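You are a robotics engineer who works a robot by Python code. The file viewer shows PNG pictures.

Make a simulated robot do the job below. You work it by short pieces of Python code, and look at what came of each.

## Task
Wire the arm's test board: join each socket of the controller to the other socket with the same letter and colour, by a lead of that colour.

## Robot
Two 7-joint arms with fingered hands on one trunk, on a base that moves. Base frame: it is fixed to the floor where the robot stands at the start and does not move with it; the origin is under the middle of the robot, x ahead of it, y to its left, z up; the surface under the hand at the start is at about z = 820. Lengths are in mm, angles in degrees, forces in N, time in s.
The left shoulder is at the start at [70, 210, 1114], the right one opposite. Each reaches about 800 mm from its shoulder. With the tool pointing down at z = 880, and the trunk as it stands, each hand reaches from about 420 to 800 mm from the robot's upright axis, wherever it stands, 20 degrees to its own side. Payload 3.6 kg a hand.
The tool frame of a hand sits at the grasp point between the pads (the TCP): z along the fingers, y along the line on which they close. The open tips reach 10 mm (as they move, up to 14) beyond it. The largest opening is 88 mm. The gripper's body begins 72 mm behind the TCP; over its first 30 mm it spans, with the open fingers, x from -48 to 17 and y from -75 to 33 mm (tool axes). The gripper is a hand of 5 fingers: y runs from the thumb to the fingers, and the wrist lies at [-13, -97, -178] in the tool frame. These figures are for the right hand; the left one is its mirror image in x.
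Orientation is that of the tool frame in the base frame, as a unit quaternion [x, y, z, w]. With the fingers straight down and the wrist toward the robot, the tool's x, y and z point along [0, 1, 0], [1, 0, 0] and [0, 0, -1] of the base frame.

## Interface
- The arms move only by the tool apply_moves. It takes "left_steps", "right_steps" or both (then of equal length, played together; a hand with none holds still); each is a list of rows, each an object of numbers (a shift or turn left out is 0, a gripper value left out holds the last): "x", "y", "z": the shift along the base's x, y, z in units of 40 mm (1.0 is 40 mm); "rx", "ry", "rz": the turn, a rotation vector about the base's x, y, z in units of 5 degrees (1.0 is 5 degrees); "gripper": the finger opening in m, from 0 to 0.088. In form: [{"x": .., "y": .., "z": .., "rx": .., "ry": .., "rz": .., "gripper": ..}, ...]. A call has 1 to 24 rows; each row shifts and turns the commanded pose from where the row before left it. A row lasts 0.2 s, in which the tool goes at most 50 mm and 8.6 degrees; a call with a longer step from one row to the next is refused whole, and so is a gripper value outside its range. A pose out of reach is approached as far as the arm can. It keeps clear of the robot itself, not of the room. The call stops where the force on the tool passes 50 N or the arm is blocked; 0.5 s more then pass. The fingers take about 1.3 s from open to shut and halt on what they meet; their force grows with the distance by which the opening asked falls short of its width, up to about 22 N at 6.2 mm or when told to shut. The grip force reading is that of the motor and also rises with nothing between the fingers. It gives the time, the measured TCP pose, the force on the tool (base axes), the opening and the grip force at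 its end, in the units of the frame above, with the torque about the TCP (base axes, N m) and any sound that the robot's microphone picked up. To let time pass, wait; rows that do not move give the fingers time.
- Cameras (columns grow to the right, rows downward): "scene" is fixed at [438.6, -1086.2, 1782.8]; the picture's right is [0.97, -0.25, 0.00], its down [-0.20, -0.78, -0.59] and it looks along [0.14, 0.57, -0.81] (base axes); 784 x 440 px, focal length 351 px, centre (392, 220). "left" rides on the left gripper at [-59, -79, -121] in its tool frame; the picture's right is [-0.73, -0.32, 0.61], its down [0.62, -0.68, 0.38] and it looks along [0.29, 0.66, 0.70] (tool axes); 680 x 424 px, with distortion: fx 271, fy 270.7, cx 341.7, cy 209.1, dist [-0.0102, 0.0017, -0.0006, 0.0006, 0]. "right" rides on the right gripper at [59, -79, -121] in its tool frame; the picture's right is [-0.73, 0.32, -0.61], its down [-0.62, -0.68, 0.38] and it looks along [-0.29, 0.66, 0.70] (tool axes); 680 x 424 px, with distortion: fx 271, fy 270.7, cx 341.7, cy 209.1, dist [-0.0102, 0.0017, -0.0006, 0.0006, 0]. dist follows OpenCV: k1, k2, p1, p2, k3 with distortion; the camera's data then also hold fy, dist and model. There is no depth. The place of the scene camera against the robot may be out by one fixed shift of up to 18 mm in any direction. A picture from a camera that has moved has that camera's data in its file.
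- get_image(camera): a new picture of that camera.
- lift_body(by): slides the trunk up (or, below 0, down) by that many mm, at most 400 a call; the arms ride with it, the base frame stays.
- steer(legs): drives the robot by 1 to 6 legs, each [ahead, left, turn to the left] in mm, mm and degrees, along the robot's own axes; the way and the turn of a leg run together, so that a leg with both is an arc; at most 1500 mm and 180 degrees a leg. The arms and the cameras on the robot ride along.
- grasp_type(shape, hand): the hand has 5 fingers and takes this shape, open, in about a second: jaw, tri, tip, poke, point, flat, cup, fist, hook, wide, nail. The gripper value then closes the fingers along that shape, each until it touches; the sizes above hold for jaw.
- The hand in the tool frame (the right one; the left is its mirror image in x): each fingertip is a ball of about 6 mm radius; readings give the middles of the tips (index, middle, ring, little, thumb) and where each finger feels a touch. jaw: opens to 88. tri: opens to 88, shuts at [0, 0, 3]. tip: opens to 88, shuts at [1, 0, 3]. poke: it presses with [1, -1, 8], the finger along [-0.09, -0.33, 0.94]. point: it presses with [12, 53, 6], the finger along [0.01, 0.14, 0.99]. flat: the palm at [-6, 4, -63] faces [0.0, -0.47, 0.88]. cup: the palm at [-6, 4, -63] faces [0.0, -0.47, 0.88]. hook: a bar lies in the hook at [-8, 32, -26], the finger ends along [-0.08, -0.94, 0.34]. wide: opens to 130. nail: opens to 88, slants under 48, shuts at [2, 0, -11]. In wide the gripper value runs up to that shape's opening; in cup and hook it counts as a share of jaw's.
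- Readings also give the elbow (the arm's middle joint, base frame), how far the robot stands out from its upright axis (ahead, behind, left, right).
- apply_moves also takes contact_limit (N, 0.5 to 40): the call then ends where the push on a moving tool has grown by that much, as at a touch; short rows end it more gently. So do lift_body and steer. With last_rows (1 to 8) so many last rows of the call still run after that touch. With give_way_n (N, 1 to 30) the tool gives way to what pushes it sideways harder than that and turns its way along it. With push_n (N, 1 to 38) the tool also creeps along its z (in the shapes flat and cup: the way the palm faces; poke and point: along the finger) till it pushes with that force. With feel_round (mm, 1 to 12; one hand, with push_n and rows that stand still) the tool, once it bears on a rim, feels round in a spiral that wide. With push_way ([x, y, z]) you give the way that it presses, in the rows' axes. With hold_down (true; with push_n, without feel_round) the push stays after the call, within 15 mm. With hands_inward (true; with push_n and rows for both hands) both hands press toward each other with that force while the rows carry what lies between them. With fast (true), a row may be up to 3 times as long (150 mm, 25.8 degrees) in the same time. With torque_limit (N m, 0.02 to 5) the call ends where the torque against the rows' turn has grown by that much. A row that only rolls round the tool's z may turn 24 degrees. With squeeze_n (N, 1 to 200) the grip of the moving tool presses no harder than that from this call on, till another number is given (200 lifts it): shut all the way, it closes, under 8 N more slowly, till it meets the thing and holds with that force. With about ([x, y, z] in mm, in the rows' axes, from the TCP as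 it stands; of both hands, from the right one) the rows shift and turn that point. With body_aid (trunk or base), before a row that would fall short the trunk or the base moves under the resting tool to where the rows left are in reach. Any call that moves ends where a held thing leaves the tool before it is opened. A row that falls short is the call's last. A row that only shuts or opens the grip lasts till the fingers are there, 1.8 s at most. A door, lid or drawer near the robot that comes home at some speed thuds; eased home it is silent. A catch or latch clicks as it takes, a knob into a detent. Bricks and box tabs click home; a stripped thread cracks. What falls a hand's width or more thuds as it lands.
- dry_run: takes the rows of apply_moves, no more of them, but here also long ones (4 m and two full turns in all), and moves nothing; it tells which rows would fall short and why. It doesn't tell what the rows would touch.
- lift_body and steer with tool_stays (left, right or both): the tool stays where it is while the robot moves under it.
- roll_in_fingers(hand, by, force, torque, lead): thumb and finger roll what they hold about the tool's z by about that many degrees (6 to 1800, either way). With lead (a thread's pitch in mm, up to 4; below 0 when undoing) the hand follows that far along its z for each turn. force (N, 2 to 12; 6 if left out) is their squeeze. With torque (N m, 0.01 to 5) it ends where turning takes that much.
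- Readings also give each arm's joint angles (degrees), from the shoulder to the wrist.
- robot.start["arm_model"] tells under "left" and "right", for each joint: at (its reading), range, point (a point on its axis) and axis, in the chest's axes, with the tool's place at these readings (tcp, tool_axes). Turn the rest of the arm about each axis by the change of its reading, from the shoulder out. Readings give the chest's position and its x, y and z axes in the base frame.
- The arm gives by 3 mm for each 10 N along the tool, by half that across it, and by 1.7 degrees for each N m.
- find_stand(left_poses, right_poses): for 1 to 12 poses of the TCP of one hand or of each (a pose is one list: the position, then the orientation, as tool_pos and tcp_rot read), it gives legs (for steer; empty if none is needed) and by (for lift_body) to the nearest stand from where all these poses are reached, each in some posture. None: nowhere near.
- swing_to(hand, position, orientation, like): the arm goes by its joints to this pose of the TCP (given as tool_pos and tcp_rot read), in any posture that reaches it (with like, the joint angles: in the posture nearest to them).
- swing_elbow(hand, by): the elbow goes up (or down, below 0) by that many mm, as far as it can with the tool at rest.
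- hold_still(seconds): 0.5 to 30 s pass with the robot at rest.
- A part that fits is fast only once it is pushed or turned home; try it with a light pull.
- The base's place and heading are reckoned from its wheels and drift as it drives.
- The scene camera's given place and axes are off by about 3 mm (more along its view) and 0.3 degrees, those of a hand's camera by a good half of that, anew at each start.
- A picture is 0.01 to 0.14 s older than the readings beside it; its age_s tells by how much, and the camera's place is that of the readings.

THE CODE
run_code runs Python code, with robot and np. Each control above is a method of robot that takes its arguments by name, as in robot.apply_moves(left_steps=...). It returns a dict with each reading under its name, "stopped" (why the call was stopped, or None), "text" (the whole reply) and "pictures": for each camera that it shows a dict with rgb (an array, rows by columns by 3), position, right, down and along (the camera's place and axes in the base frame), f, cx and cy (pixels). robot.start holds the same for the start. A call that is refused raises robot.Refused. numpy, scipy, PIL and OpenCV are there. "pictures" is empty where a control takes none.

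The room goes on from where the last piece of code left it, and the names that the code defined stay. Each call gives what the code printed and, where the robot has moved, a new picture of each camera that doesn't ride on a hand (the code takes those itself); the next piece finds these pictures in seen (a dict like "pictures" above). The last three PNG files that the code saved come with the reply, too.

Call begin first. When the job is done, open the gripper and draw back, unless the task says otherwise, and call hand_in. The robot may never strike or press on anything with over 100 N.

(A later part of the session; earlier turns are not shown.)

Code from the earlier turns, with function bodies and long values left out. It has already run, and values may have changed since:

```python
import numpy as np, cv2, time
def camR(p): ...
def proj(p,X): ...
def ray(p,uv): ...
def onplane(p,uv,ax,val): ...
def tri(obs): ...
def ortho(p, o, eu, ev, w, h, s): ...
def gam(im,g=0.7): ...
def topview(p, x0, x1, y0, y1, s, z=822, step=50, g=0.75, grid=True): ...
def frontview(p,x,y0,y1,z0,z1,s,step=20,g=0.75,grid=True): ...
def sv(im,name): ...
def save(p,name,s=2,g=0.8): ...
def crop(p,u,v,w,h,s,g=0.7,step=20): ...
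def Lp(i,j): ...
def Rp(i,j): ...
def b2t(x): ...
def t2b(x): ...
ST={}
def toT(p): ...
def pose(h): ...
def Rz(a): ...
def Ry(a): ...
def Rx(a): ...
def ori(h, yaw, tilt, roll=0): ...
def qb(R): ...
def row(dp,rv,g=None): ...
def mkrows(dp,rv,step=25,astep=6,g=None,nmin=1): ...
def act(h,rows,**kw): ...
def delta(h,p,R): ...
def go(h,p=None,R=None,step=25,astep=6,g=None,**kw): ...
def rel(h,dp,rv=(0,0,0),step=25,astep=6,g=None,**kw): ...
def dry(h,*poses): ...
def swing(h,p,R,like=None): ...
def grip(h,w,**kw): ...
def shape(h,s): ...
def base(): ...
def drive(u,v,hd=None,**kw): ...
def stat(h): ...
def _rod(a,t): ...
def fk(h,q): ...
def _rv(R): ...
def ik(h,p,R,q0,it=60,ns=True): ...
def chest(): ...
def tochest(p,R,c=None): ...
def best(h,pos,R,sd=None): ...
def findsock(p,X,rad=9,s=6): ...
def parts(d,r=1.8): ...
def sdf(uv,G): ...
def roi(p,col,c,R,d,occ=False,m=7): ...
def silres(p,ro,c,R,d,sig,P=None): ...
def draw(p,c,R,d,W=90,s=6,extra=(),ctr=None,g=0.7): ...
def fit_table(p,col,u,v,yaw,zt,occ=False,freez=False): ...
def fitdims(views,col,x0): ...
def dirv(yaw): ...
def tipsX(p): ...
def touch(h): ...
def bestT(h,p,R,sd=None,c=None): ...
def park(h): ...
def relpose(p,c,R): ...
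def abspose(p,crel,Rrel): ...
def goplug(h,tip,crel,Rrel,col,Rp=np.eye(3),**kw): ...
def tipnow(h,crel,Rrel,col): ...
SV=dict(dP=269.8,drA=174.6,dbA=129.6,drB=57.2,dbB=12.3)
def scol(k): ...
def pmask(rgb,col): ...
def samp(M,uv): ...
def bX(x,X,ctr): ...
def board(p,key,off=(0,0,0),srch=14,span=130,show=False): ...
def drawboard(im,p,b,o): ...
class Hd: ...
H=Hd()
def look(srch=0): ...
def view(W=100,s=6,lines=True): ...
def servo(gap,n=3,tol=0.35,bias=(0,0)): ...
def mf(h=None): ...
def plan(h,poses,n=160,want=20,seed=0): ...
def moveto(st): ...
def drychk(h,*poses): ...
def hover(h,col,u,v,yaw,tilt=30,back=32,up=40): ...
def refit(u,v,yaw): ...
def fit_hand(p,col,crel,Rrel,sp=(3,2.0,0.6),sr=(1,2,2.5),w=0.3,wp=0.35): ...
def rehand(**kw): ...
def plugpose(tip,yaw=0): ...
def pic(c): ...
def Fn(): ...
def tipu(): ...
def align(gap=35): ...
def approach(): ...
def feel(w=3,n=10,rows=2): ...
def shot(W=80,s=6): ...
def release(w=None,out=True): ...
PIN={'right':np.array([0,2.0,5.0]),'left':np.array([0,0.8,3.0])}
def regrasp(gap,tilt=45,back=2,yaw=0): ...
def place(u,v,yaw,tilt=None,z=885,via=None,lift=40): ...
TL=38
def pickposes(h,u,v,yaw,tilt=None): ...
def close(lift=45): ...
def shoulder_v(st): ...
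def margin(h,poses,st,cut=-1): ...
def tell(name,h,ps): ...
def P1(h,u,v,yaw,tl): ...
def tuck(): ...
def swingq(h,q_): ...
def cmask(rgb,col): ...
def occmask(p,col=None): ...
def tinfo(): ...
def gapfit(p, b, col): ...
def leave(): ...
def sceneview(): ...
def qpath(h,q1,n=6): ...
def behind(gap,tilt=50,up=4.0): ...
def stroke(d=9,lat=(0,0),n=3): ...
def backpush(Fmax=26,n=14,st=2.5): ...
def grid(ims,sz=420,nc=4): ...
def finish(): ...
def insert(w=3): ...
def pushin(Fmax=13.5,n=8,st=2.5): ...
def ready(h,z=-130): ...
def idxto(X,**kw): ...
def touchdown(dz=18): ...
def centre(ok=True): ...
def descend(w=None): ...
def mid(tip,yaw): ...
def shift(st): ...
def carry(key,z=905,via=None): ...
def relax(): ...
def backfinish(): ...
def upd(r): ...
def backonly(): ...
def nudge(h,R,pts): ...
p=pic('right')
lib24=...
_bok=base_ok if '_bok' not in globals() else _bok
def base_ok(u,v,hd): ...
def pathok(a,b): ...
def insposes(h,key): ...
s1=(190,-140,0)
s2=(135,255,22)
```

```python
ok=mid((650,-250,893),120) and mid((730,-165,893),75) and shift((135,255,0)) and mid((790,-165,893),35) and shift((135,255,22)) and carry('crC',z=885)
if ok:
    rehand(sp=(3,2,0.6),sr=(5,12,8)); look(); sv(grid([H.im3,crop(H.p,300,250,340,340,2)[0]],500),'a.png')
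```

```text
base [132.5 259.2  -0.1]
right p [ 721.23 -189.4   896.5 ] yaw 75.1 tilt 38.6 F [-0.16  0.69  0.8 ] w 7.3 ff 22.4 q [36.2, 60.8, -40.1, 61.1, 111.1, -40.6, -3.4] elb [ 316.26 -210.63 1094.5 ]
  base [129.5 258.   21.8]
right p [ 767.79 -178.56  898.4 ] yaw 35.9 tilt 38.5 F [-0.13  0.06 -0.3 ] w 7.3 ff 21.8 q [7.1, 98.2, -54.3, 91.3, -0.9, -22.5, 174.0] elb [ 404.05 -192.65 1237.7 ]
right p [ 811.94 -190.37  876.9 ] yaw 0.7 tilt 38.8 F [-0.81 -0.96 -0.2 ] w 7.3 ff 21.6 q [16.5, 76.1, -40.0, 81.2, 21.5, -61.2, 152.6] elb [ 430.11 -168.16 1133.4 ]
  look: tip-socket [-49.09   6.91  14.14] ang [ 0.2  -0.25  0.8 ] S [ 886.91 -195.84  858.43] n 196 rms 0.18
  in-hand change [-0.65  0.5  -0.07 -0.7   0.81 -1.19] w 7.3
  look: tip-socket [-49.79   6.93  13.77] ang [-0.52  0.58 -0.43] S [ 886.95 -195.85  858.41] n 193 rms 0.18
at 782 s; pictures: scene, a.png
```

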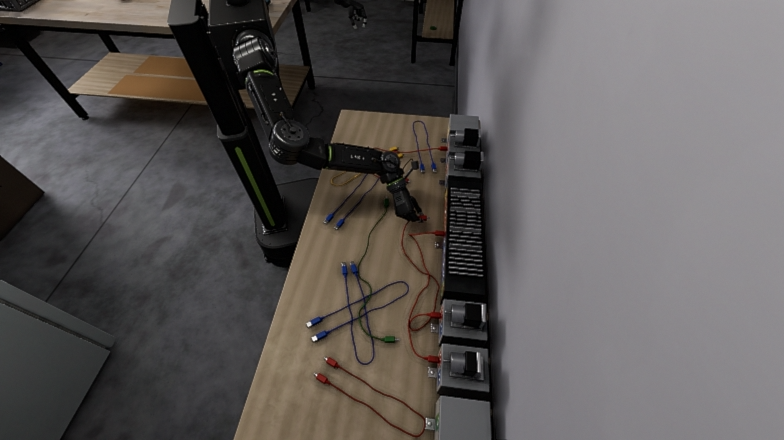

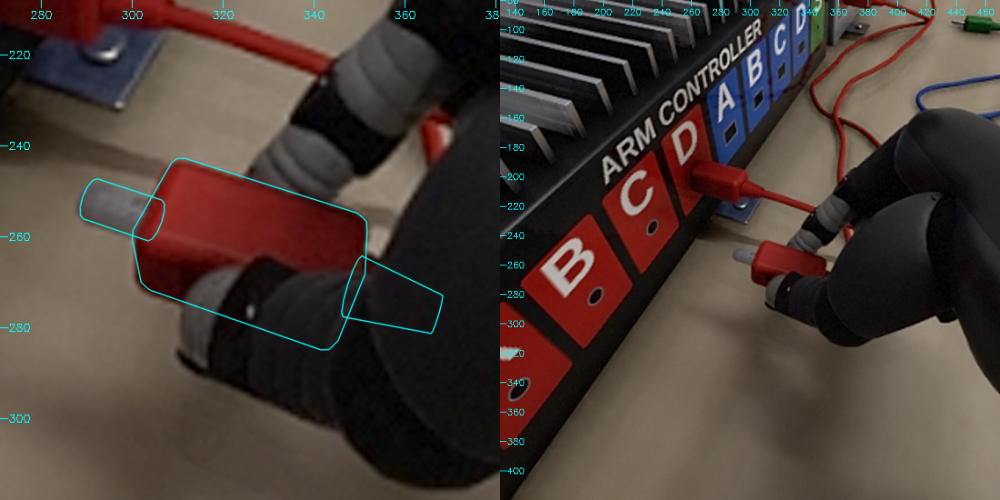

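```python
lib25=r'''
def finish():
    relax(); s=pushin(); H.ims.append(shot())
    if s:
        release(); b=board(H.p,H.key,H.off,4); H.gap=gapfit(H.p,b,H.col); H.ims.append(H.im4); print('  RESULT',H.key,'snap',s,'gap',H.gap)
    else: backfinish()
def insert(w=3):
    H.ims=[]
    if not align(30): return
    if np.abs(H.aerr[1:]).max()>3: align(30)
    H.ims.append(H.im3)
    approach(); H.ims.append(shot()); r=feel(w,10); H.ims.append(shot())
    if H.snap or((tipu()-H.S)[0]>4.3 and 'sank' in(r['stopped'] or '')): finish()
    sv(grid(H.ims),'a.png')
'''
open('lib25.py','w').write(lib25); exec(lib25)
insert()
```

```text
in-hand change [-0.16  0.03 -0.04 -0.1   3.33 -1.73] w 7.3
  look: tip-socket [-30.78  -0.67  -1.46] ang [ 0.18  3.08 -1.1 ] S [ 888.32 -195.91  857.53] n 188 rms 0.19
  in-hand change [ 0.   -0.07 -0.02 -0.12  2.21 -1.24] w 7.3
  look: tip-socket [-30.78   1.07  -1.13] ang [-0.42  1.71 -0.34] S [ 887.29 -197.35  857.36] n 195 rms 0.19
  approach: S [array([ 887.29, -197.35,  857.36]), array([ 886.84, -196.54,  858.33])] to go [12.77  1.22  2.25]
  touch True tip-S [ 0.49 -1.03  0.57] F [-2.16 -0.17 -1.16] ff 21.8 None
  feel: 17.2s None went [array([ 1.61, -0.55,  1.2 ])] tip-S [ 2.62 -2.21  0.56] F [-2.6   2.88 -0.26] ff 22.3 None
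at 806 s; pictures: scene, a.png
```

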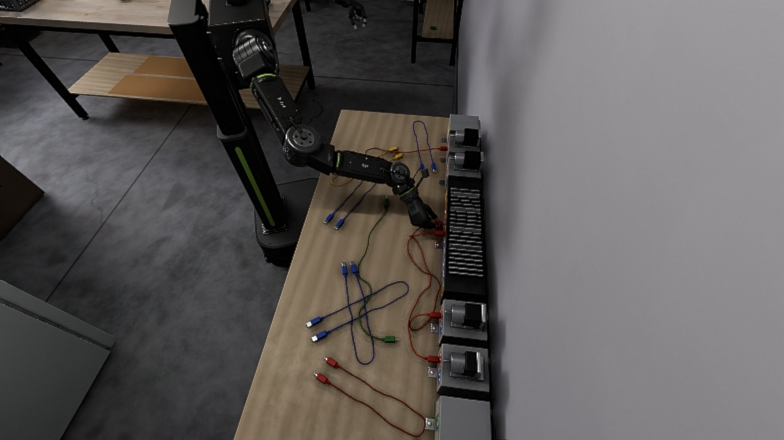

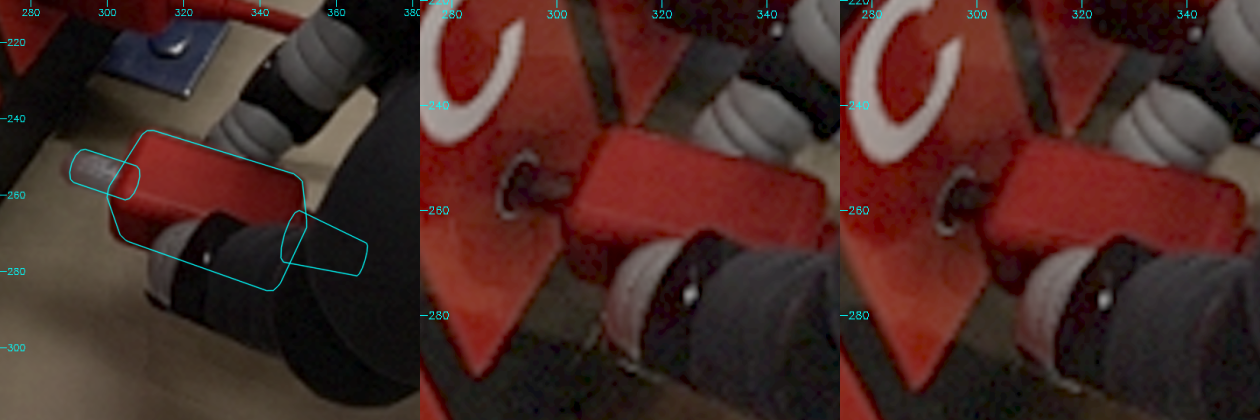

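```python
H.ims=[]; finish(); sv(grid(H.ims),'a.png')
```

```text
[ 4.8 -2.8  1. ] F [-5.5  1.7 -0.1] skew 2.3  
    [ 5.4 -1.9  1.8] F [-10.9   0.9   0.3] skew 2.5  
    [ 6.7 -2.1  3.8] F [-15.3  -0.5   0.2] skew 4.3  
  eased F [-2.26  1.19 -1.06] tip-S [ 3.4  -1.23  1.56]
  released: gap 7.25
  tips [1.  9.1 3.6] [ 0.1 -8.8  1.8] 0.0 tilt 50
  behind: off by [ 0.25 -0.5  -0.8 ] n 169
    [ 1.8 -0.   1.8] F [ 0.1 -0.3 -0.6] skew 1.3  
    [3.2 0.6 0. ] F [-0.5  0.   0.1] skew 0.8  
    [ 4.4 -1.1  2. ] F [-2.6 -1.  -0.9] skew 0.2  
    [4.9 0.8 1.4] F [-8.1 -1.6 -0. ] skew 1.5  
    [ 5.9 -1.8  1.5] F [-12.3  -2.1  -0.1] skew 0.0  
    [ 6.7 -0.2  2. ] F [-15.2  -3.    0.4] skew 0.6  
    [11.3 -0.2  3.6] F [-13.6  -2.7   1.4] skew 0.4  snap
  gap 0.5
  RESULT crC snap snap gap 0.5
at 832 s; pictures: scene, a.png
```

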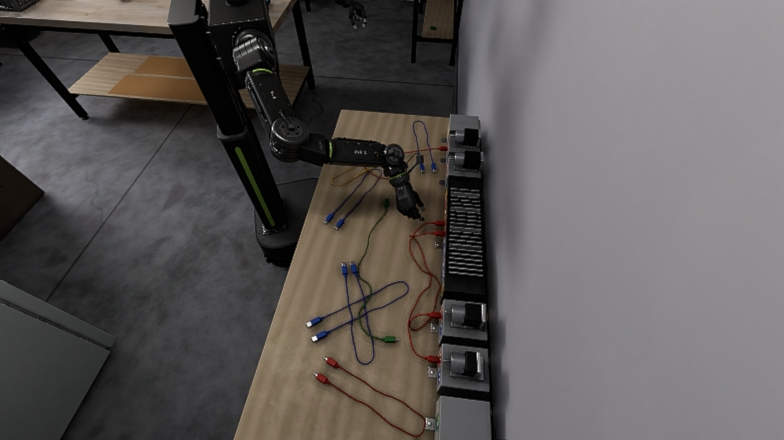

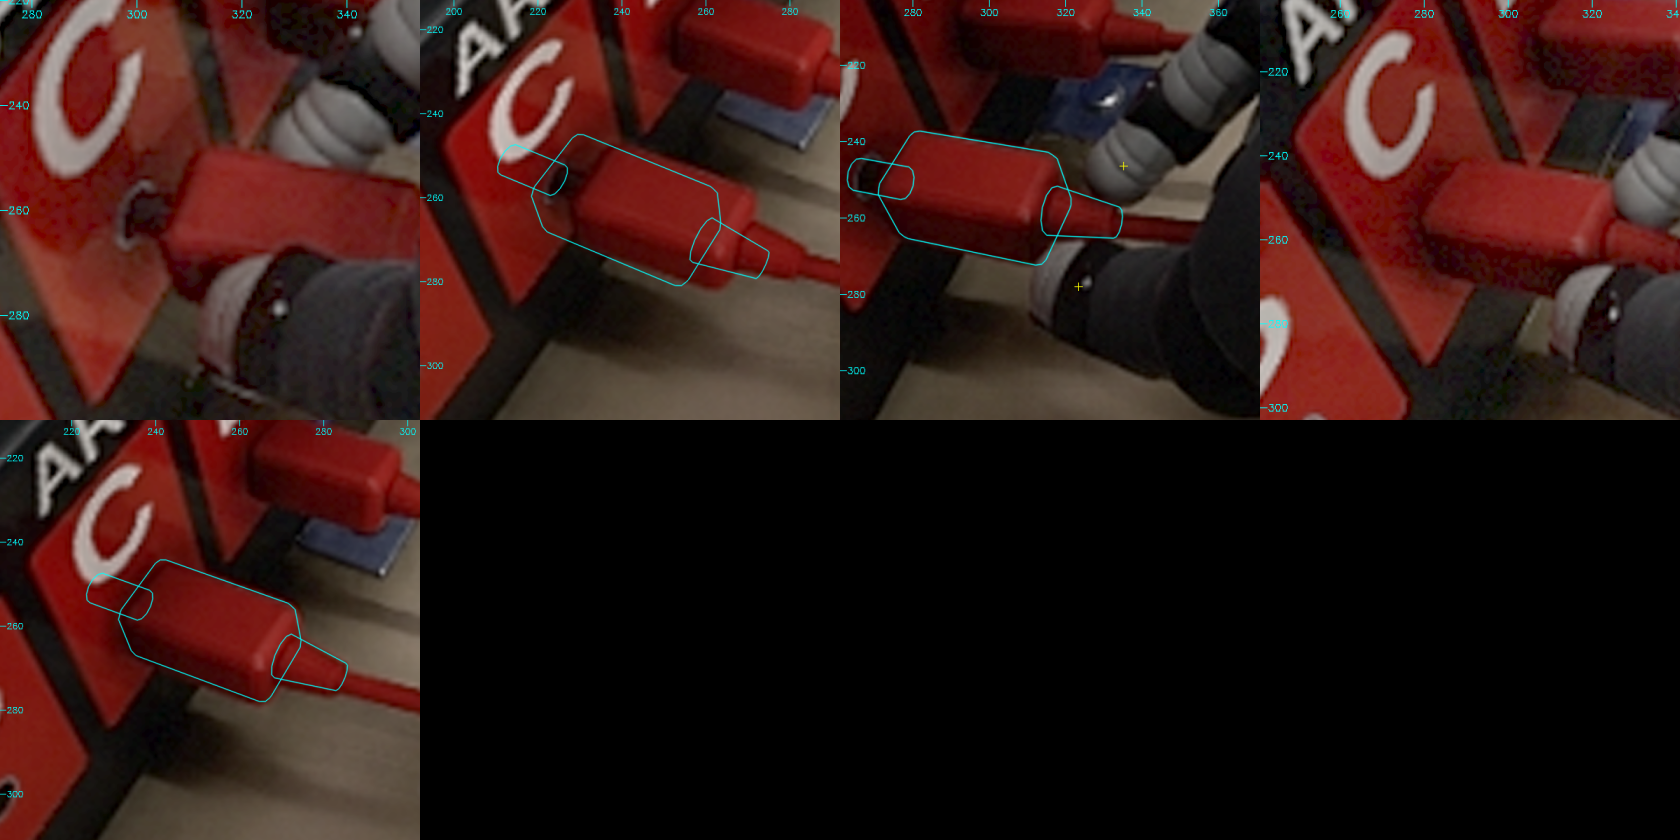

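```python
def lift(h,z=960,umax=770):
    p0,R0=pose(h); go(h,[min(p0[0],umax),p0[1],max(z,p0[2])],None)
def take(h,col,u,v,yaw,tilt=None):
    H.im2=H.im3=None
    if not hover(h,col,u,v,yaw,tilt=tilt or TL): return False
    if np.hypot(H.c[0]-u,H.c[1]-v)>14 or abs(H.yaw-yaw)>14 or not descend():
        sv(grid([i for i in(H.im,H.im2) if i is not None],600),'a.png'); return False
    close(); H.pk=[H.im2,H.im3]; return True
def front():
    rehand(sp=(3,2,0.6),sr=(5,12,8)); look(); sv(grid(H.pk+[H.im3,crop(H.p,300 if H.h=='right' else 383,250,340,340,2)[0]]),'b.png')
lift('right'); go('right',(700,-100,960),ori('right',70,30))
st=(215,55,8); ps=pickposes('right',685,-97,82)+insposes('right','cS'); print(margin('right',ps,st)[0]); moveto(st)
sv(sceneview(),'c.png')
if take('right','green',685,-97,82) and carry('cS',z=900,via=[((740,-200,900),60),((800,-330,900),25)]): front()
```

```text
13.784833384340146
  base [220.6  46.7   8.5]
  plug [ 686.36 -100.56  828.9 ] yaw 96.3 e 0.07
right p [ 680.42 -127.2   871.1 ] yaw 81.8 tilt 38.1 F [-0.41 -0.05 -1.3 ] w 25.1 ff 0.1 q [5.3, 76.5, -43.7, 123.6, 11.0, -26.3, 109.1] elb [ 394.62 -436.08 1125.8 ]
at 843 s; pictures: scene, c.png, a.png
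```

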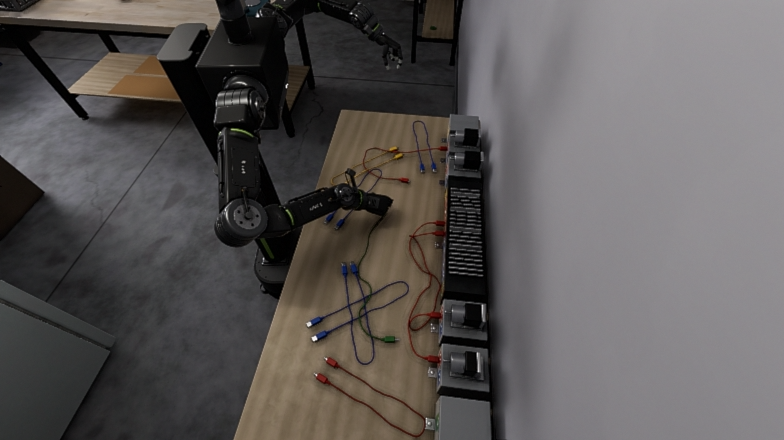

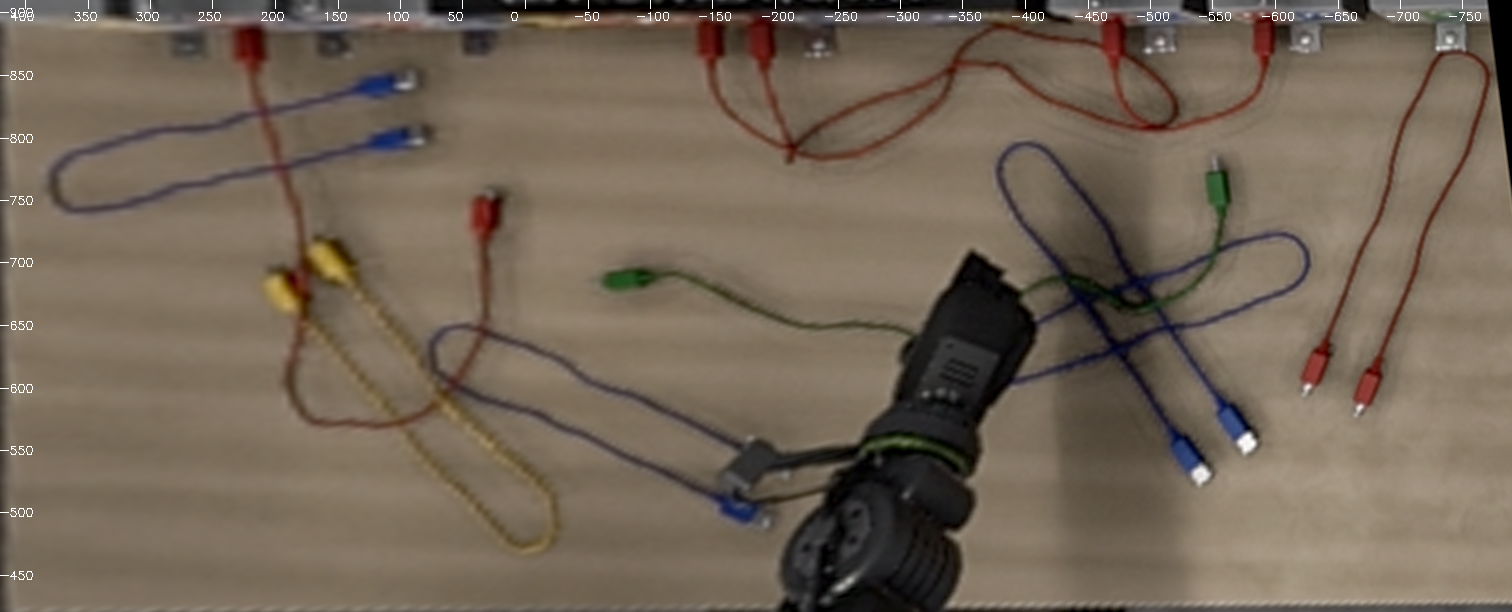

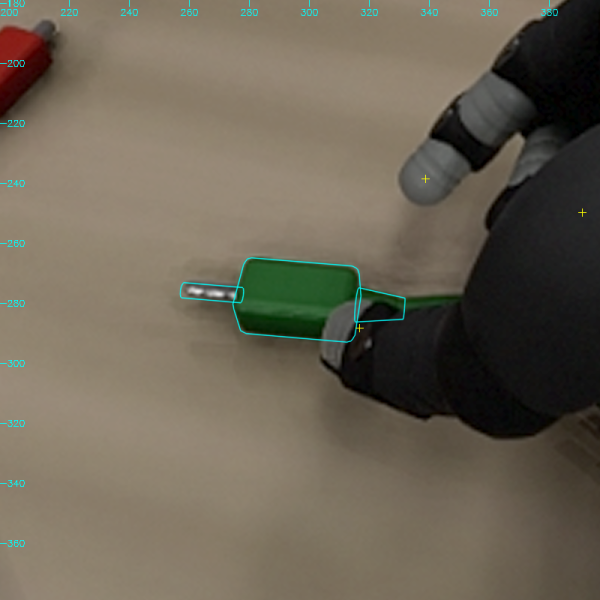

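```python
if take('right','green',686,-100,96) and carry('cS',z=900,via=[((740,-200,900),65),((800,-330,900),25)]): front()
```

```text
plug [ 685.89 -100.97  828.9 ] yaw 96.0 e 0.09
right p [ 688.08 -131.93  871.1 ] yaw 96.2 tilt 38.0 F [-0.15  0.37  0.  ] w 25.1 ff 0.1 q [30.9, 79.0, -67.8, 115.2, 50.2, -11.8, 67.4] elb [ 418.24 -433.05 1148.1 ]
  down: touch True tips z 826.5 828.6 plug-pinch [ 2.04 -1.15 -1.27] dyaw -0.9 e 0.09
  shut: w 8.2 ff 10.1 17.2 [[1.5, 6.5, 3.6], None, None, None, [0.0, -7.3, 3.2]]
  in-hand change [-1.14  4.83 -0.27 -0.    7.02  6.26] w 6.3
  crel [-0.25 -2.83  6.76] ff 9.9
  off right [ 3.18 -0.11  1.54] [ 0.02 -0.14  0.29]
  off right [-1.38 -0.79 -2.66] [ 0.18  0.22 -0.17]
right p [ 808.86 -430.55  877.8 ] yaw -6.6 tilt 44.7 F [-0.56 -0.22  0.2 ] w 7.1 ff 10.0 q [14.8, 66.0, -34.1, 92.6, 7.2, -71.1, 155.1] elb [ 422.36 -412.85 1085.3 ]
  look: tip-socket [-42.3   -2.71  14.31] ang [-0.3  -0.03  0.56] S [ 884.1  -424.07  858.79] n 142 rms 0.17
  in-hand change [ 1.87 -0.7   0.05 -1.09 -2.83  2.49] w 7.1
  look: tip-socket [-40.49  -2.2   15.7 ] ang [-1.42 -2.83  3.01] S [ 884.11 -424.07  858.8 ] n 139 rms 0.17
at 875 s; pictures: scene, b.png
```

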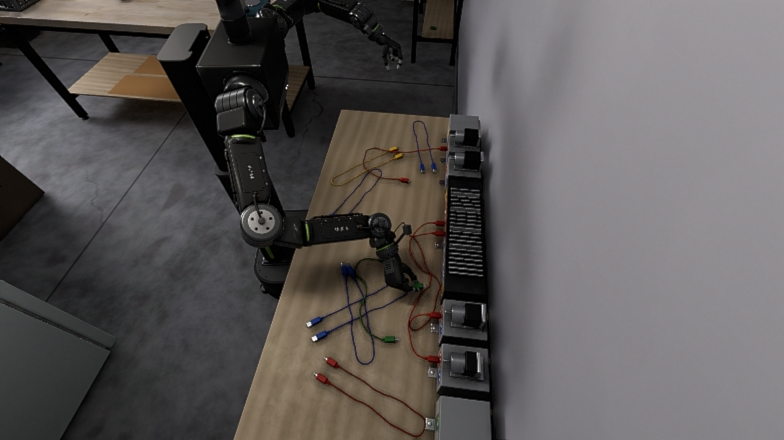

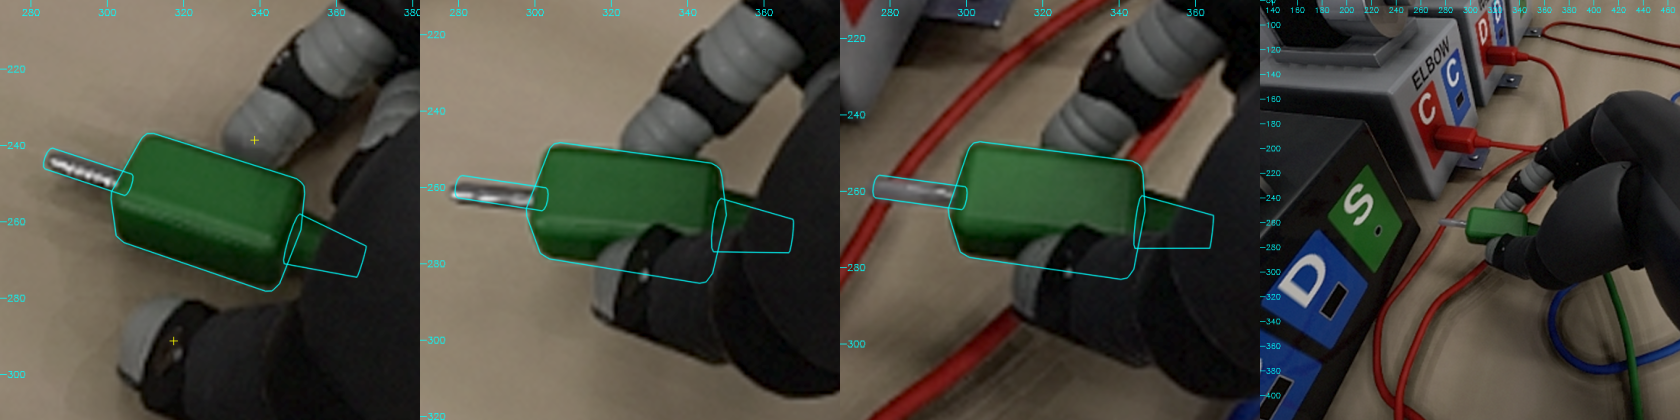

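```python
insert()
```

```text
in-hand change [-0.03 -0.08 -0.03 -0.35 -0.16  0.42] w 7.1
  look: tip-socket [-30.39   1.37   0.57] ang [-0.39 -0.71  1.32] S [ 881.82 -425.52  859.54] n 135 rms 0.16
  approach: S [array([ 881.82, -425.52,  859.54]), array([ 882.46, -425.04,  858.7 ])] to go [13.73  0.34  0.64]
  touch False tip-S [ 5.41 -0.73  1.26] F [-2.6  -0.75  0.24] ff 10.1 None
  feel: 17.7s None went [array([4.73, 1.64, 0.8 ])] tip-S [11.4  -0.5   0.05] F [-8.22  2.09  1.24] ff 22.0 None
at 899 s; pictures: scene, a.png
```

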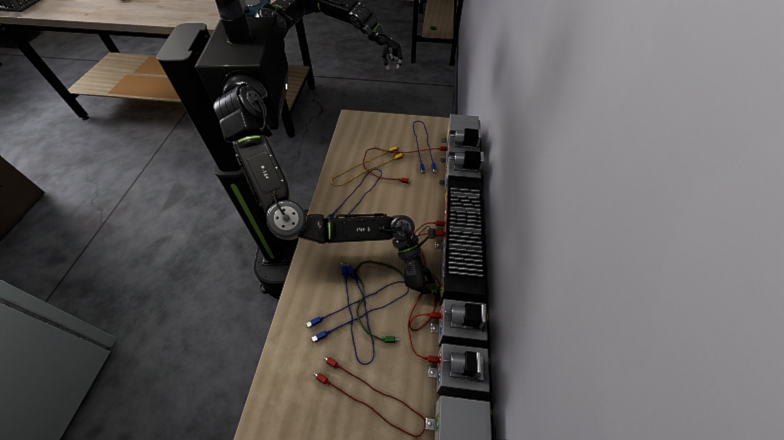

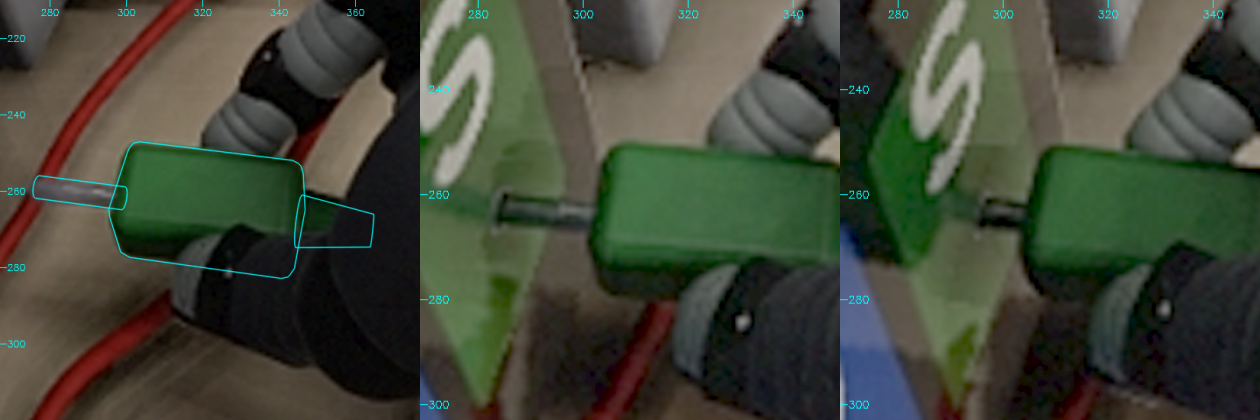

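```python
src=open('lib25.py').read().replace("if H.snap or((tipu()-H.S)[0]>4.3 and 'sank' in(r['stopped'] or '')): finish()","if H.snap or((tipu()-H.S)[0]>4.3 and 'sank' in(r['stopped'] or '')) or(tipu()-H.S)[0]>8: finish()"); open('lib25.py','w').write(src); exec(src)
H.ims=[]; finish(); sv(grid(H.ims,330,5),'a.png')
```

```text
[12.2  0.4  0.8] F [-5.5  1.4 -0.5] skew 1.6  
    [13.6 -0.6  1.4] F [-10.6   1.1   0.1] skew 2.2  
    [14.5 -0.6  2.6] F [-14.7   3.2  -1.4] skew 3.5  
  eased F [-2.07  0.64 -0.06] tip-S [11.74 -0.76  1.31]
  released: gap 6.0
  tips [1.4 7.9 3.2] [ 0.4 -7.6  1.2] 0.0 tilt 50
  behind: off by [ 0.67  0.68 -0.64] n 136
    [ 7.9 -0.8  0.1] F [-0.8  0.5  0.3] skew 1.8  
    [ 8.7 -1.  -0.1] F [-3.6  0.4 -0.8] skew 1.0  
    [10.4 -2.1 -0.4] F [-8.8 -0.5 -0.8] skew 2.1  
    [11.2 -2.7  0.2] F [-12.1   0.4  -0.3] skew 2.7  
    [15.1 -1.6  0.8] F [-7.8  0.1 -0.4] skew 2.7  snap
    [15.3 -1.8  1.1] F [-13.5   0.3   0.3] skew 2.8  
  gap 0.5
  RESULT cS snap snap gap 0.5
at 927 s; pictures: scene, a.png
```

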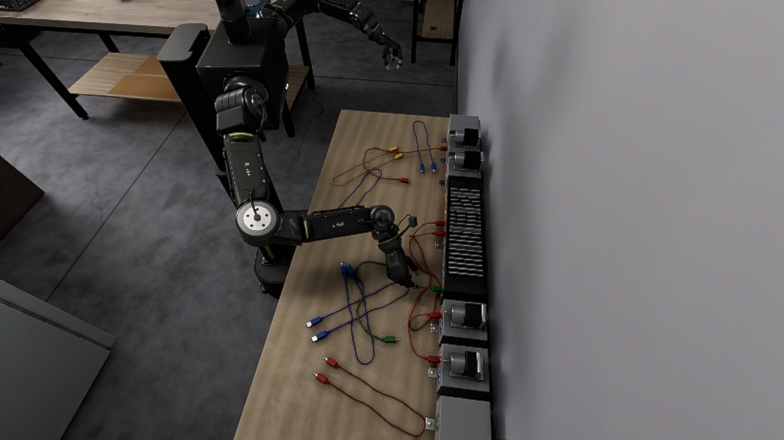

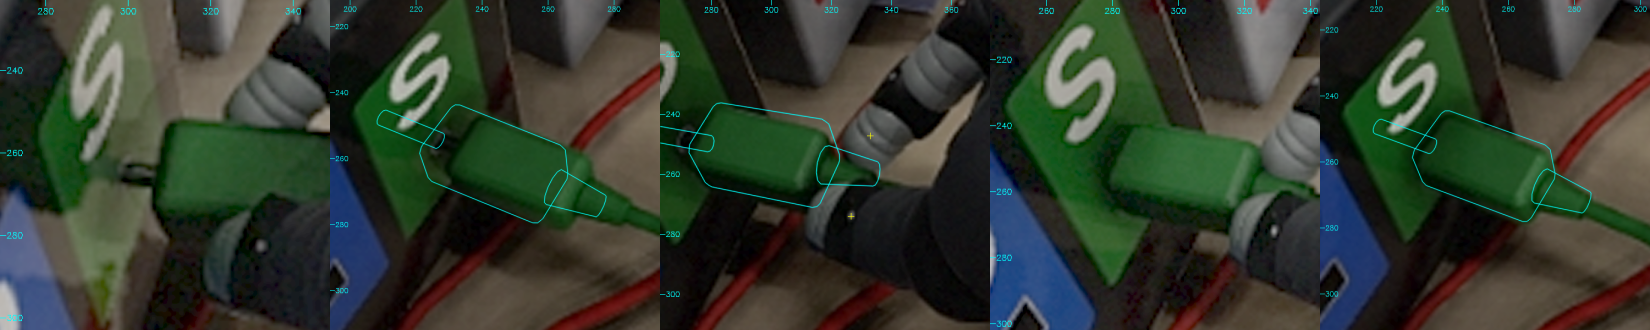

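```python
lift('right',940); go('right',(720,-480,950),ori('right',30,35))
ps=pickposes('right',750,-568,4)+insposes('right','dS'); st,m,qs=plan('right',ps,n=260,want=15); print(st,m,np.round(qs))
if m>8:
    moveto(st)
    if take('right','green',750,-568,4) and carry('dS',z=890,via=[((800,-660,890),-5)]): front()
```

```text
Traceback (most recent call last):
  File "code100", line 3, in <module>
    ps=pickposes('right',750,-568,4)+insposes('right','dS'); st,m,qs=plan('right',ps,n=260,want=15); print(st,m,np.round(qs))
                                                                                                                ~~~~~~~~^^^^
TypeError: loop of ufunc does not support argument 0 of type NoneType which has no callable rint method
at 930 s; pictures: scene
```

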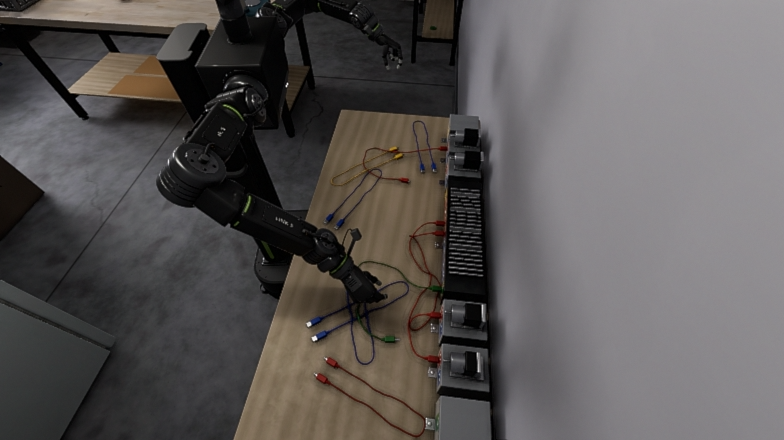

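```python
s2=(205,-225,2)
print(margin('right',pickposes('right',750,-568,4),base())[0],margin('right',insposes('right','dS'),s2)[0],[round(margin('right',P1('right',780,-620,25,38),s)[0]) for s in(base(),(210,-100,8),s2)],pathok(base(),s2))
if take('right','green',750,-568,4) and mid((800,-610,885),25) and shift(s2) and carry('dS',z=885): front()
```

```text
8.193995618786289 17.62469117866173 [-1, 25, 30] True
  plug [ 747.12 -566.82  828.9 ] yaw 6.3 e 0.11
right p [ 717.44 -569.16  872.1 ] yaw 4.2 tilt 38.2 F [-0.04  0.09  1.  ] w 24.2 ff 0.2 q [17.1, 93.1, -62.8, 86.9, 13.2, -34.8, 168.8] elb [ 382.94 -451.5  1210.8 ]
  down: touch True tips z 828.9 829.0 plug-pinch [ 2.42  0.   -0.32] dyaw -0.8 e 0.10
  shut: w 5.4 ff 10.1 18.6 [[1.2, 5.0, 4.4], None, None, None, [-0.4, -9.7, 2.8]]
  in-hand change [ 0.79  4.91 -0.31 -0.04  0.8  -0.45] w 7.3
  crel [ 2.15 -2.9   7.48] ff 9.6
  base [ 206.4 -215.6    1.6]
right p [ 767.09 -625.43  886.3 ] yaw 25.5 tilt 38.8 F [-0.15 -0.17 -0.9 ] w 7.4 ff 10.1 q [4.4, 51.5, -10.9, 103.0, 12.3, -58.2, 106.7] elb [ 331.52 -658.75 1020.1 ]
  off right [-1.88 -0.95 -2.2 ] [0. 0. 0.]
  off right [0.38 0.72 3.49] [ 0.12 -0.18  0.21]
right p [ 797.93 -764.14  878.5 ] yaw 0.8 tilt 38.8 F [-0.01  0.85  0.4 ] w 7.4 ff 9.4 q [18.2, 46.4, -9.1, 77.5, 4.9, -60.6, 111.9] elb [ 380.38 -639.28 1014.5 ]
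  look: tip-socket [-44.34  -5.76  17.52] ang [-0.13 -0.31  1.05] S [ 875.81 -756.05  855.89] n 48 rms 0.12
  in-hand change [ 3.22 -1.1   0.12  0.   -5.66 -0.36] w 7.4
  look: tip-socket [-41.25  -7.04  20.38] ang [-0.17 -5.97  0.69] S [ 875.8  -756.05  855.89] n 48 rms 0.12
at 963 s; pictures: scene, b.png
```

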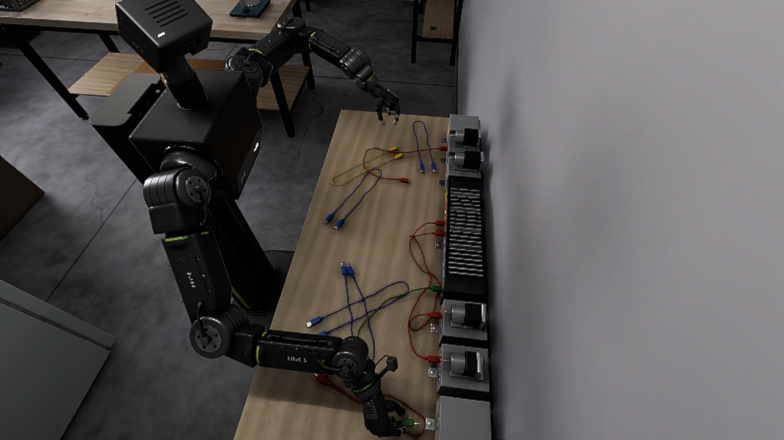

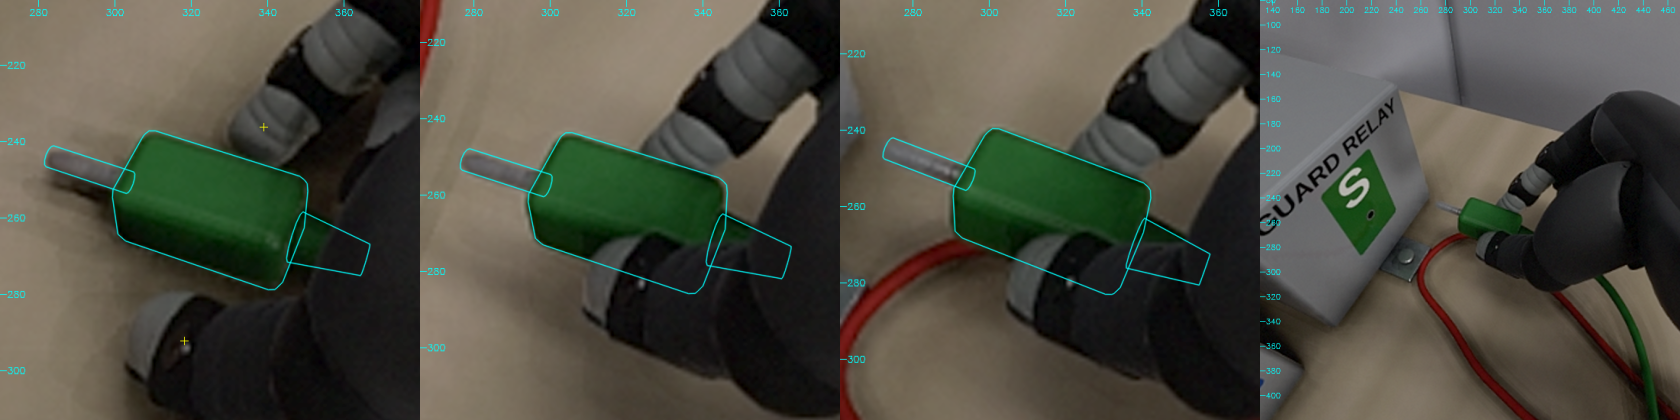

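```python
insert()
```

```text
in-hand change [-0.1   0.16  0.01  0.35 -1.48  1.13] w 7.4
  look: tip-socket [-29.34  -0.17   0.05] ang [ 0.2  -1.63  1.88] S [ 875.84 -754.77  857.  ] n 48 rms 0.11
  approach: S [array([ 875.84, -754.77,  857.  ])] to go [14.25 -0.55  1.27]
  touch True tip-S [ 2.56 -0.7   2.86] F [-0.28  1.19  0.65] ff 16.5 None
  feel: 12.7s stopped in row 2 (right hand): it sank and bears again, or is held from two sides; the commanded pose is now the measured one went [array([4.74, 1.32, 2.9 ])] tip-S [ 8.13 -0.16  3.29] F [-4.32  0.25 -0.75] ff 22.2 None
    [ 8.7 -0.3  3.5] F [-7.6  0.9 -0.8] skew 0.8  
    [10.7  0.5  3.4] F [-11.1   1.9  -1.4] skew 1.8  
    [11.2  0.3  4.3] F [-15.6   1.7  -1. ] skew 3.4  
  eased F [-0.77  0.24  0.15] tip-S [8.46 1.17 2.66]
  released: gap 5.75
  tips [0.8 7.5 4. ] [-0.4 -7.7  2.2] 0.0 tilt 50
  behind: off by [ 0.76 -0.41 -0.7 ] n 40
    [ 6.1  1.1 -0.6] F [-2.2  0.5 -0. ] skew 0.9  
    [ 9.2 -1.5 -0.6] F [-6.7 -0.8  0.7] skew 2.3  
    [ 8.4 -1.2  0.5] F [-10.4  -1.3  -0.7] skew 2.6  
    [ 8.7 -1.1 -0.4] F [-12.8  -0.5  -0.7] skew 2.6  
    [12.4 -2.5 -1.8] F [-11.1  -0.6   0.4] skew 0.7  snap
    [12.8 -2.8  0.1] F [-14.8   0.4   0.5] skew 0.1  
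  off right [-2.07  0.15 -2.36] [-0.05  0.2   0.12]
  gap 1.25
  RESULT dS snap snap gap 1.25
at 1010 s; pictures: scene, a.png
```

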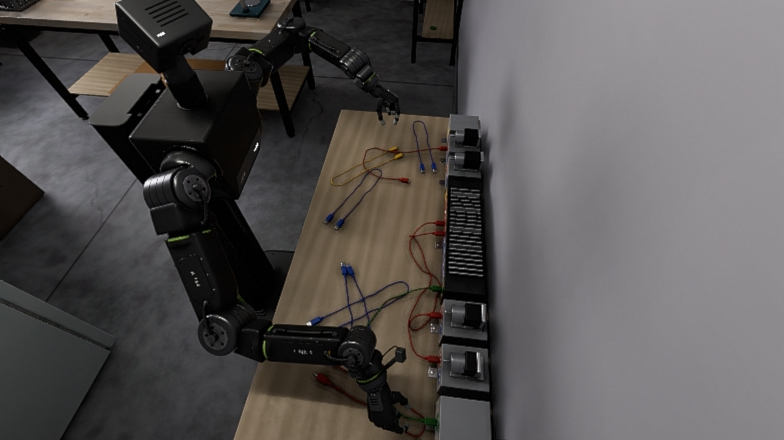

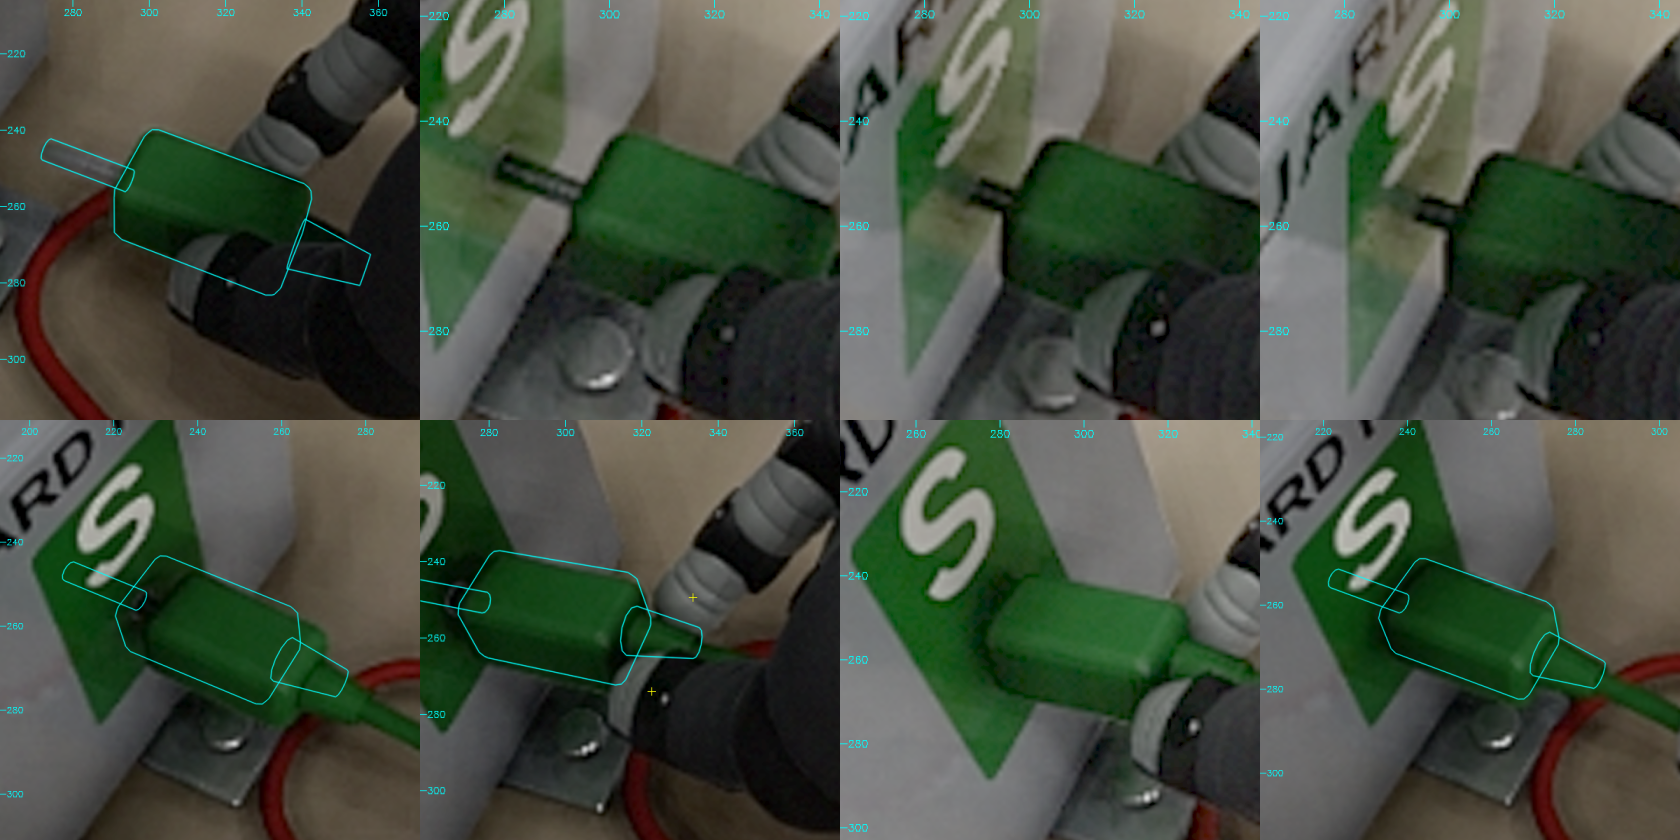

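```python
import inspect, glob
import re
files=sorted(glob.glob('lib*.py'),key=lambda f:int(re.sub(r'\D','',f) or 1))
defs={}
for f in files:
    src=open(f).read()
    parts=re.split(r'(?m)^(?=def |class |[A-Za-z_]+ ?=)',src)
    for p_ in parts:
        m=re.match(r'def (\w+)',p_)
        if m: defs[m.group(1)]=(f,p_)
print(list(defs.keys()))
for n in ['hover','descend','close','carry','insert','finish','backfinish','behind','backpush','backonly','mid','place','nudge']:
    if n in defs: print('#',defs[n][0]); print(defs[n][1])
```

```text
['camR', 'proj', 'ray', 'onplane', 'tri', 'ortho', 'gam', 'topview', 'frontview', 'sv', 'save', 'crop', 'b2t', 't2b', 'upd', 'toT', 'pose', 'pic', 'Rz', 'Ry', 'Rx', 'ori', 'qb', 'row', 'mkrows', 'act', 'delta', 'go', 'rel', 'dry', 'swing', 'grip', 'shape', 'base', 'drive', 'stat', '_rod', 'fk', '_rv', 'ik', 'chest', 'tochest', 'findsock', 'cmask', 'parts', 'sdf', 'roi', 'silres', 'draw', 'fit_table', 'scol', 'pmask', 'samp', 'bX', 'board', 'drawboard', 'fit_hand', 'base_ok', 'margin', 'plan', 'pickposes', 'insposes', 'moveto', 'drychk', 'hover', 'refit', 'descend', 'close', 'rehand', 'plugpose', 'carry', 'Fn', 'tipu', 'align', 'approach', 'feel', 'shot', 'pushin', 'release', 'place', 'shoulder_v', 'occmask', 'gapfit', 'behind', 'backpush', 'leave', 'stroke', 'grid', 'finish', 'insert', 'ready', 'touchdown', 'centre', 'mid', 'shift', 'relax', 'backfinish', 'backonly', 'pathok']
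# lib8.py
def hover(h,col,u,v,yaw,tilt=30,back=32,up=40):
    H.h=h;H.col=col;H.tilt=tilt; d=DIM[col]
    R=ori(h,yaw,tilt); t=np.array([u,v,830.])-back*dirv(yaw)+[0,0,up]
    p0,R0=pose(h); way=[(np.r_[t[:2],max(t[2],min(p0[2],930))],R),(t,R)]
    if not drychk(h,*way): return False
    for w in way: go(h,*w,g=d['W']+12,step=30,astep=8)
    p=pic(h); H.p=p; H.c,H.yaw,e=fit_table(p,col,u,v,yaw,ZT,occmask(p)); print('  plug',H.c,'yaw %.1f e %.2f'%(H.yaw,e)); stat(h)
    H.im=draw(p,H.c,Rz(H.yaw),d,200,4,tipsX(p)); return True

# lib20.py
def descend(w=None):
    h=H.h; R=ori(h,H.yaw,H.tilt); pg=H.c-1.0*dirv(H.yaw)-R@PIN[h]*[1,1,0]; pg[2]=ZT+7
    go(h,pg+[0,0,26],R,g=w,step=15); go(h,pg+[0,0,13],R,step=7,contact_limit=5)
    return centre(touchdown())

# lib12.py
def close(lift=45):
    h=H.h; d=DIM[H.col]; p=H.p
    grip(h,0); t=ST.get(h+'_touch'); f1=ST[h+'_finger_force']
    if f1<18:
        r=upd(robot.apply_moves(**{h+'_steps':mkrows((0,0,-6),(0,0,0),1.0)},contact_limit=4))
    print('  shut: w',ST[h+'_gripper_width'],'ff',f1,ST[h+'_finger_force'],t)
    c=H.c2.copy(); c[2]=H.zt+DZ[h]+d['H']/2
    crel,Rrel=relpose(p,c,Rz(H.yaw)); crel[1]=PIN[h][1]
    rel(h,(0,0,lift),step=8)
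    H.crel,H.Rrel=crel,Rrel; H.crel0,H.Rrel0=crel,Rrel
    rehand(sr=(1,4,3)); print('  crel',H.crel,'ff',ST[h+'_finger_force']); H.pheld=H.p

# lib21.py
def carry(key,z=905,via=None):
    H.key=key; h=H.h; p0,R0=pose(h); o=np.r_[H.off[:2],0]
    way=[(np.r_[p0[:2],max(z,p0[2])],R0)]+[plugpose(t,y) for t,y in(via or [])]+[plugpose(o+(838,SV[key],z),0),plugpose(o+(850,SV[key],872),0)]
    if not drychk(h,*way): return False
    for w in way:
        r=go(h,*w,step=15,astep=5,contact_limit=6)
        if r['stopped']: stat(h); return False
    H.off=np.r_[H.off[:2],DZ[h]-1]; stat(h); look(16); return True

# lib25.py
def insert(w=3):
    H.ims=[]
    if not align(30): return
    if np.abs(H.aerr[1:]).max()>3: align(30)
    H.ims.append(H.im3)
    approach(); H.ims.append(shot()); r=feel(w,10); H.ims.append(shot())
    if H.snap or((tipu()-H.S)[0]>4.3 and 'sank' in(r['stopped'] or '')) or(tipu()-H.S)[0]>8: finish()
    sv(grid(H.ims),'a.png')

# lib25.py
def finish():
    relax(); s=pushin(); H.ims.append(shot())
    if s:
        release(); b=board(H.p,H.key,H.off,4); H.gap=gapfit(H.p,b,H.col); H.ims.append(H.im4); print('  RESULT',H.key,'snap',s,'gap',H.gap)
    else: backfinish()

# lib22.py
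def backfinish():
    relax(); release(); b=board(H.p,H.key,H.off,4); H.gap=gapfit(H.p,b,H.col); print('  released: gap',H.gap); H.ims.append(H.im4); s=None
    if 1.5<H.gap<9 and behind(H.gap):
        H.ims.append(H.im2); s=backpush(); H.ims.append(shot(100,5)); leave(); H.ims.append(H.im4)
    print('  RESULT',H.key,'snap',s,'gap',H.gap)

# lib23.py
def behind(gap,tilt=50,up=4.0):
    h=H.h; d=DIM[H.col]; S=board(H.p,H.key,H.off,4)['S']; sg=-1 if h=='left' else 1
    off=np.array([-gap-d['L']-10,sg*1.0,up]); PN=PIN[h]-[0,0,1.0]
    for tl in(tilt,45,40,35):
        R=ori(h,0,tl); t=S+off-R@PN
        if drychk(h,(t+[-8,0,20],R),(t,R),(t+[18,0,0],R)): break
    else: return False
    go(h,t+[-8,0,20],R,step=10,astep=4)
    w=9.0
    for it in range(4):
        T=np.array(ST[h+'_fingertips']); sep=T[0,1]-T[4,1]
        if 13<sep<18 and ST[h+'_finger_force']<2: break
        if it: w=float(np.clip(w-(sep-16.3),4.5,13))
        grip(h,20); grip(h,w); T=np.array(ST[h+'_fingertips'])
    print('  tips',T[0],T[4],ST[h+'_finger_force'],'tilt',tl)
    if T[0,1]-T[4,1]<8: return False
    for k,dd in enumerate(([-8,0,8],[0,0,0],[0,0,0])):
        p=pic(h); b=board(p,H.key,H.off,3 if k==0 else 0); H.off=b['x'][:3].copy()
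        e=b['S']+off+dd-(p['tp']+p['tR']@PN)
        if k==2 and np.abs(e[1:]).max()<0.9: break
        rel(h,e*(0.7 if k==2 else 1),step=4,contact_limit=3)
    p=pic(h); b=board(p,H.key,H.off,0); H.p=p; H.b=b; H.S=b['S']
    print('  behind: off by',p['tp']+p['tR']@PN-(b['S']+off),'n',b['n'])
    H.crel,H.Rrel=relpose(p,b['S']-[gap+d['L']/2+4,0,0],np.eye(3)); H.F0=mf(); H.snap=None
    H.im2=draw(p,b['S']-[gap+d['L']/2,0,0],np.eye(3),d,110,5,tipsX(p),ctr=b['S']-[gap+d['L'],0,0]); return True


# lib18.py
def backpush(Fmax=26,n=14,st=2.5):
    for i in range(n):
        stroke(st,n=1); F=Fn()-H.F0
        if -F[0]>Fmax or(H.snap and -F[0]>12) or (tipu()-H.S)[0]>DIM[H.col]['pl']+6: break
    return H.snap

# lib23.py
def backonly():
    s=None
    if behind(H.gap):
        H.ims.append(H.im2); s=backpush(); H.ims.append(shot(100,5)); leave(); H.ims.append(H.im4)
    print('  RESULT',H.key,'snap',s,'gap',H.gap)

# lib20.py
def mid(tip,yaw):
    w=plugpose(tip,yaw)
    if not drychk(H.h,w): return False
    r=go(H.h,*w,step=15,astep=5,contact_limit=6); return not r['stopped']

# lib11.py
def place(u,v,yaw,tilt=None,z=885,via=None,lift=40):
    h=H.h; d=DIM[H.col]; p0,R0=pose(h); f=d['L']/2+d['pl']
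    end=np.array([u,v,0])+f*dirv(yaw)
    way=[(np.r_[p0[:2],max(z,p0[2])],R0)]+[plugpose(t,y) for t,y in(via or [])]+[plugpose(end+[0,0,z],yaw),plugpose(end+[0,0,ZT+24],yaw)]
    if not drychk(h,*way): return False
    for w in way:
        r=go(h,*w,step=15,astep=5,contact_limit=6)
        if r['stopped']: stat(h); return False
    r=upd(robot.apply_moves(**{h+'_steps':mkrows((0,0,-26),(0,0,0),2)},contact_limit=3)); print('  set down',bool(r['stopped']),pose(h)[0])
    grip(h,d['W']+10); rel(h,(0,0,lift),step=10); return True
at 1010 s; pictures: none, as the robot has not moved
```

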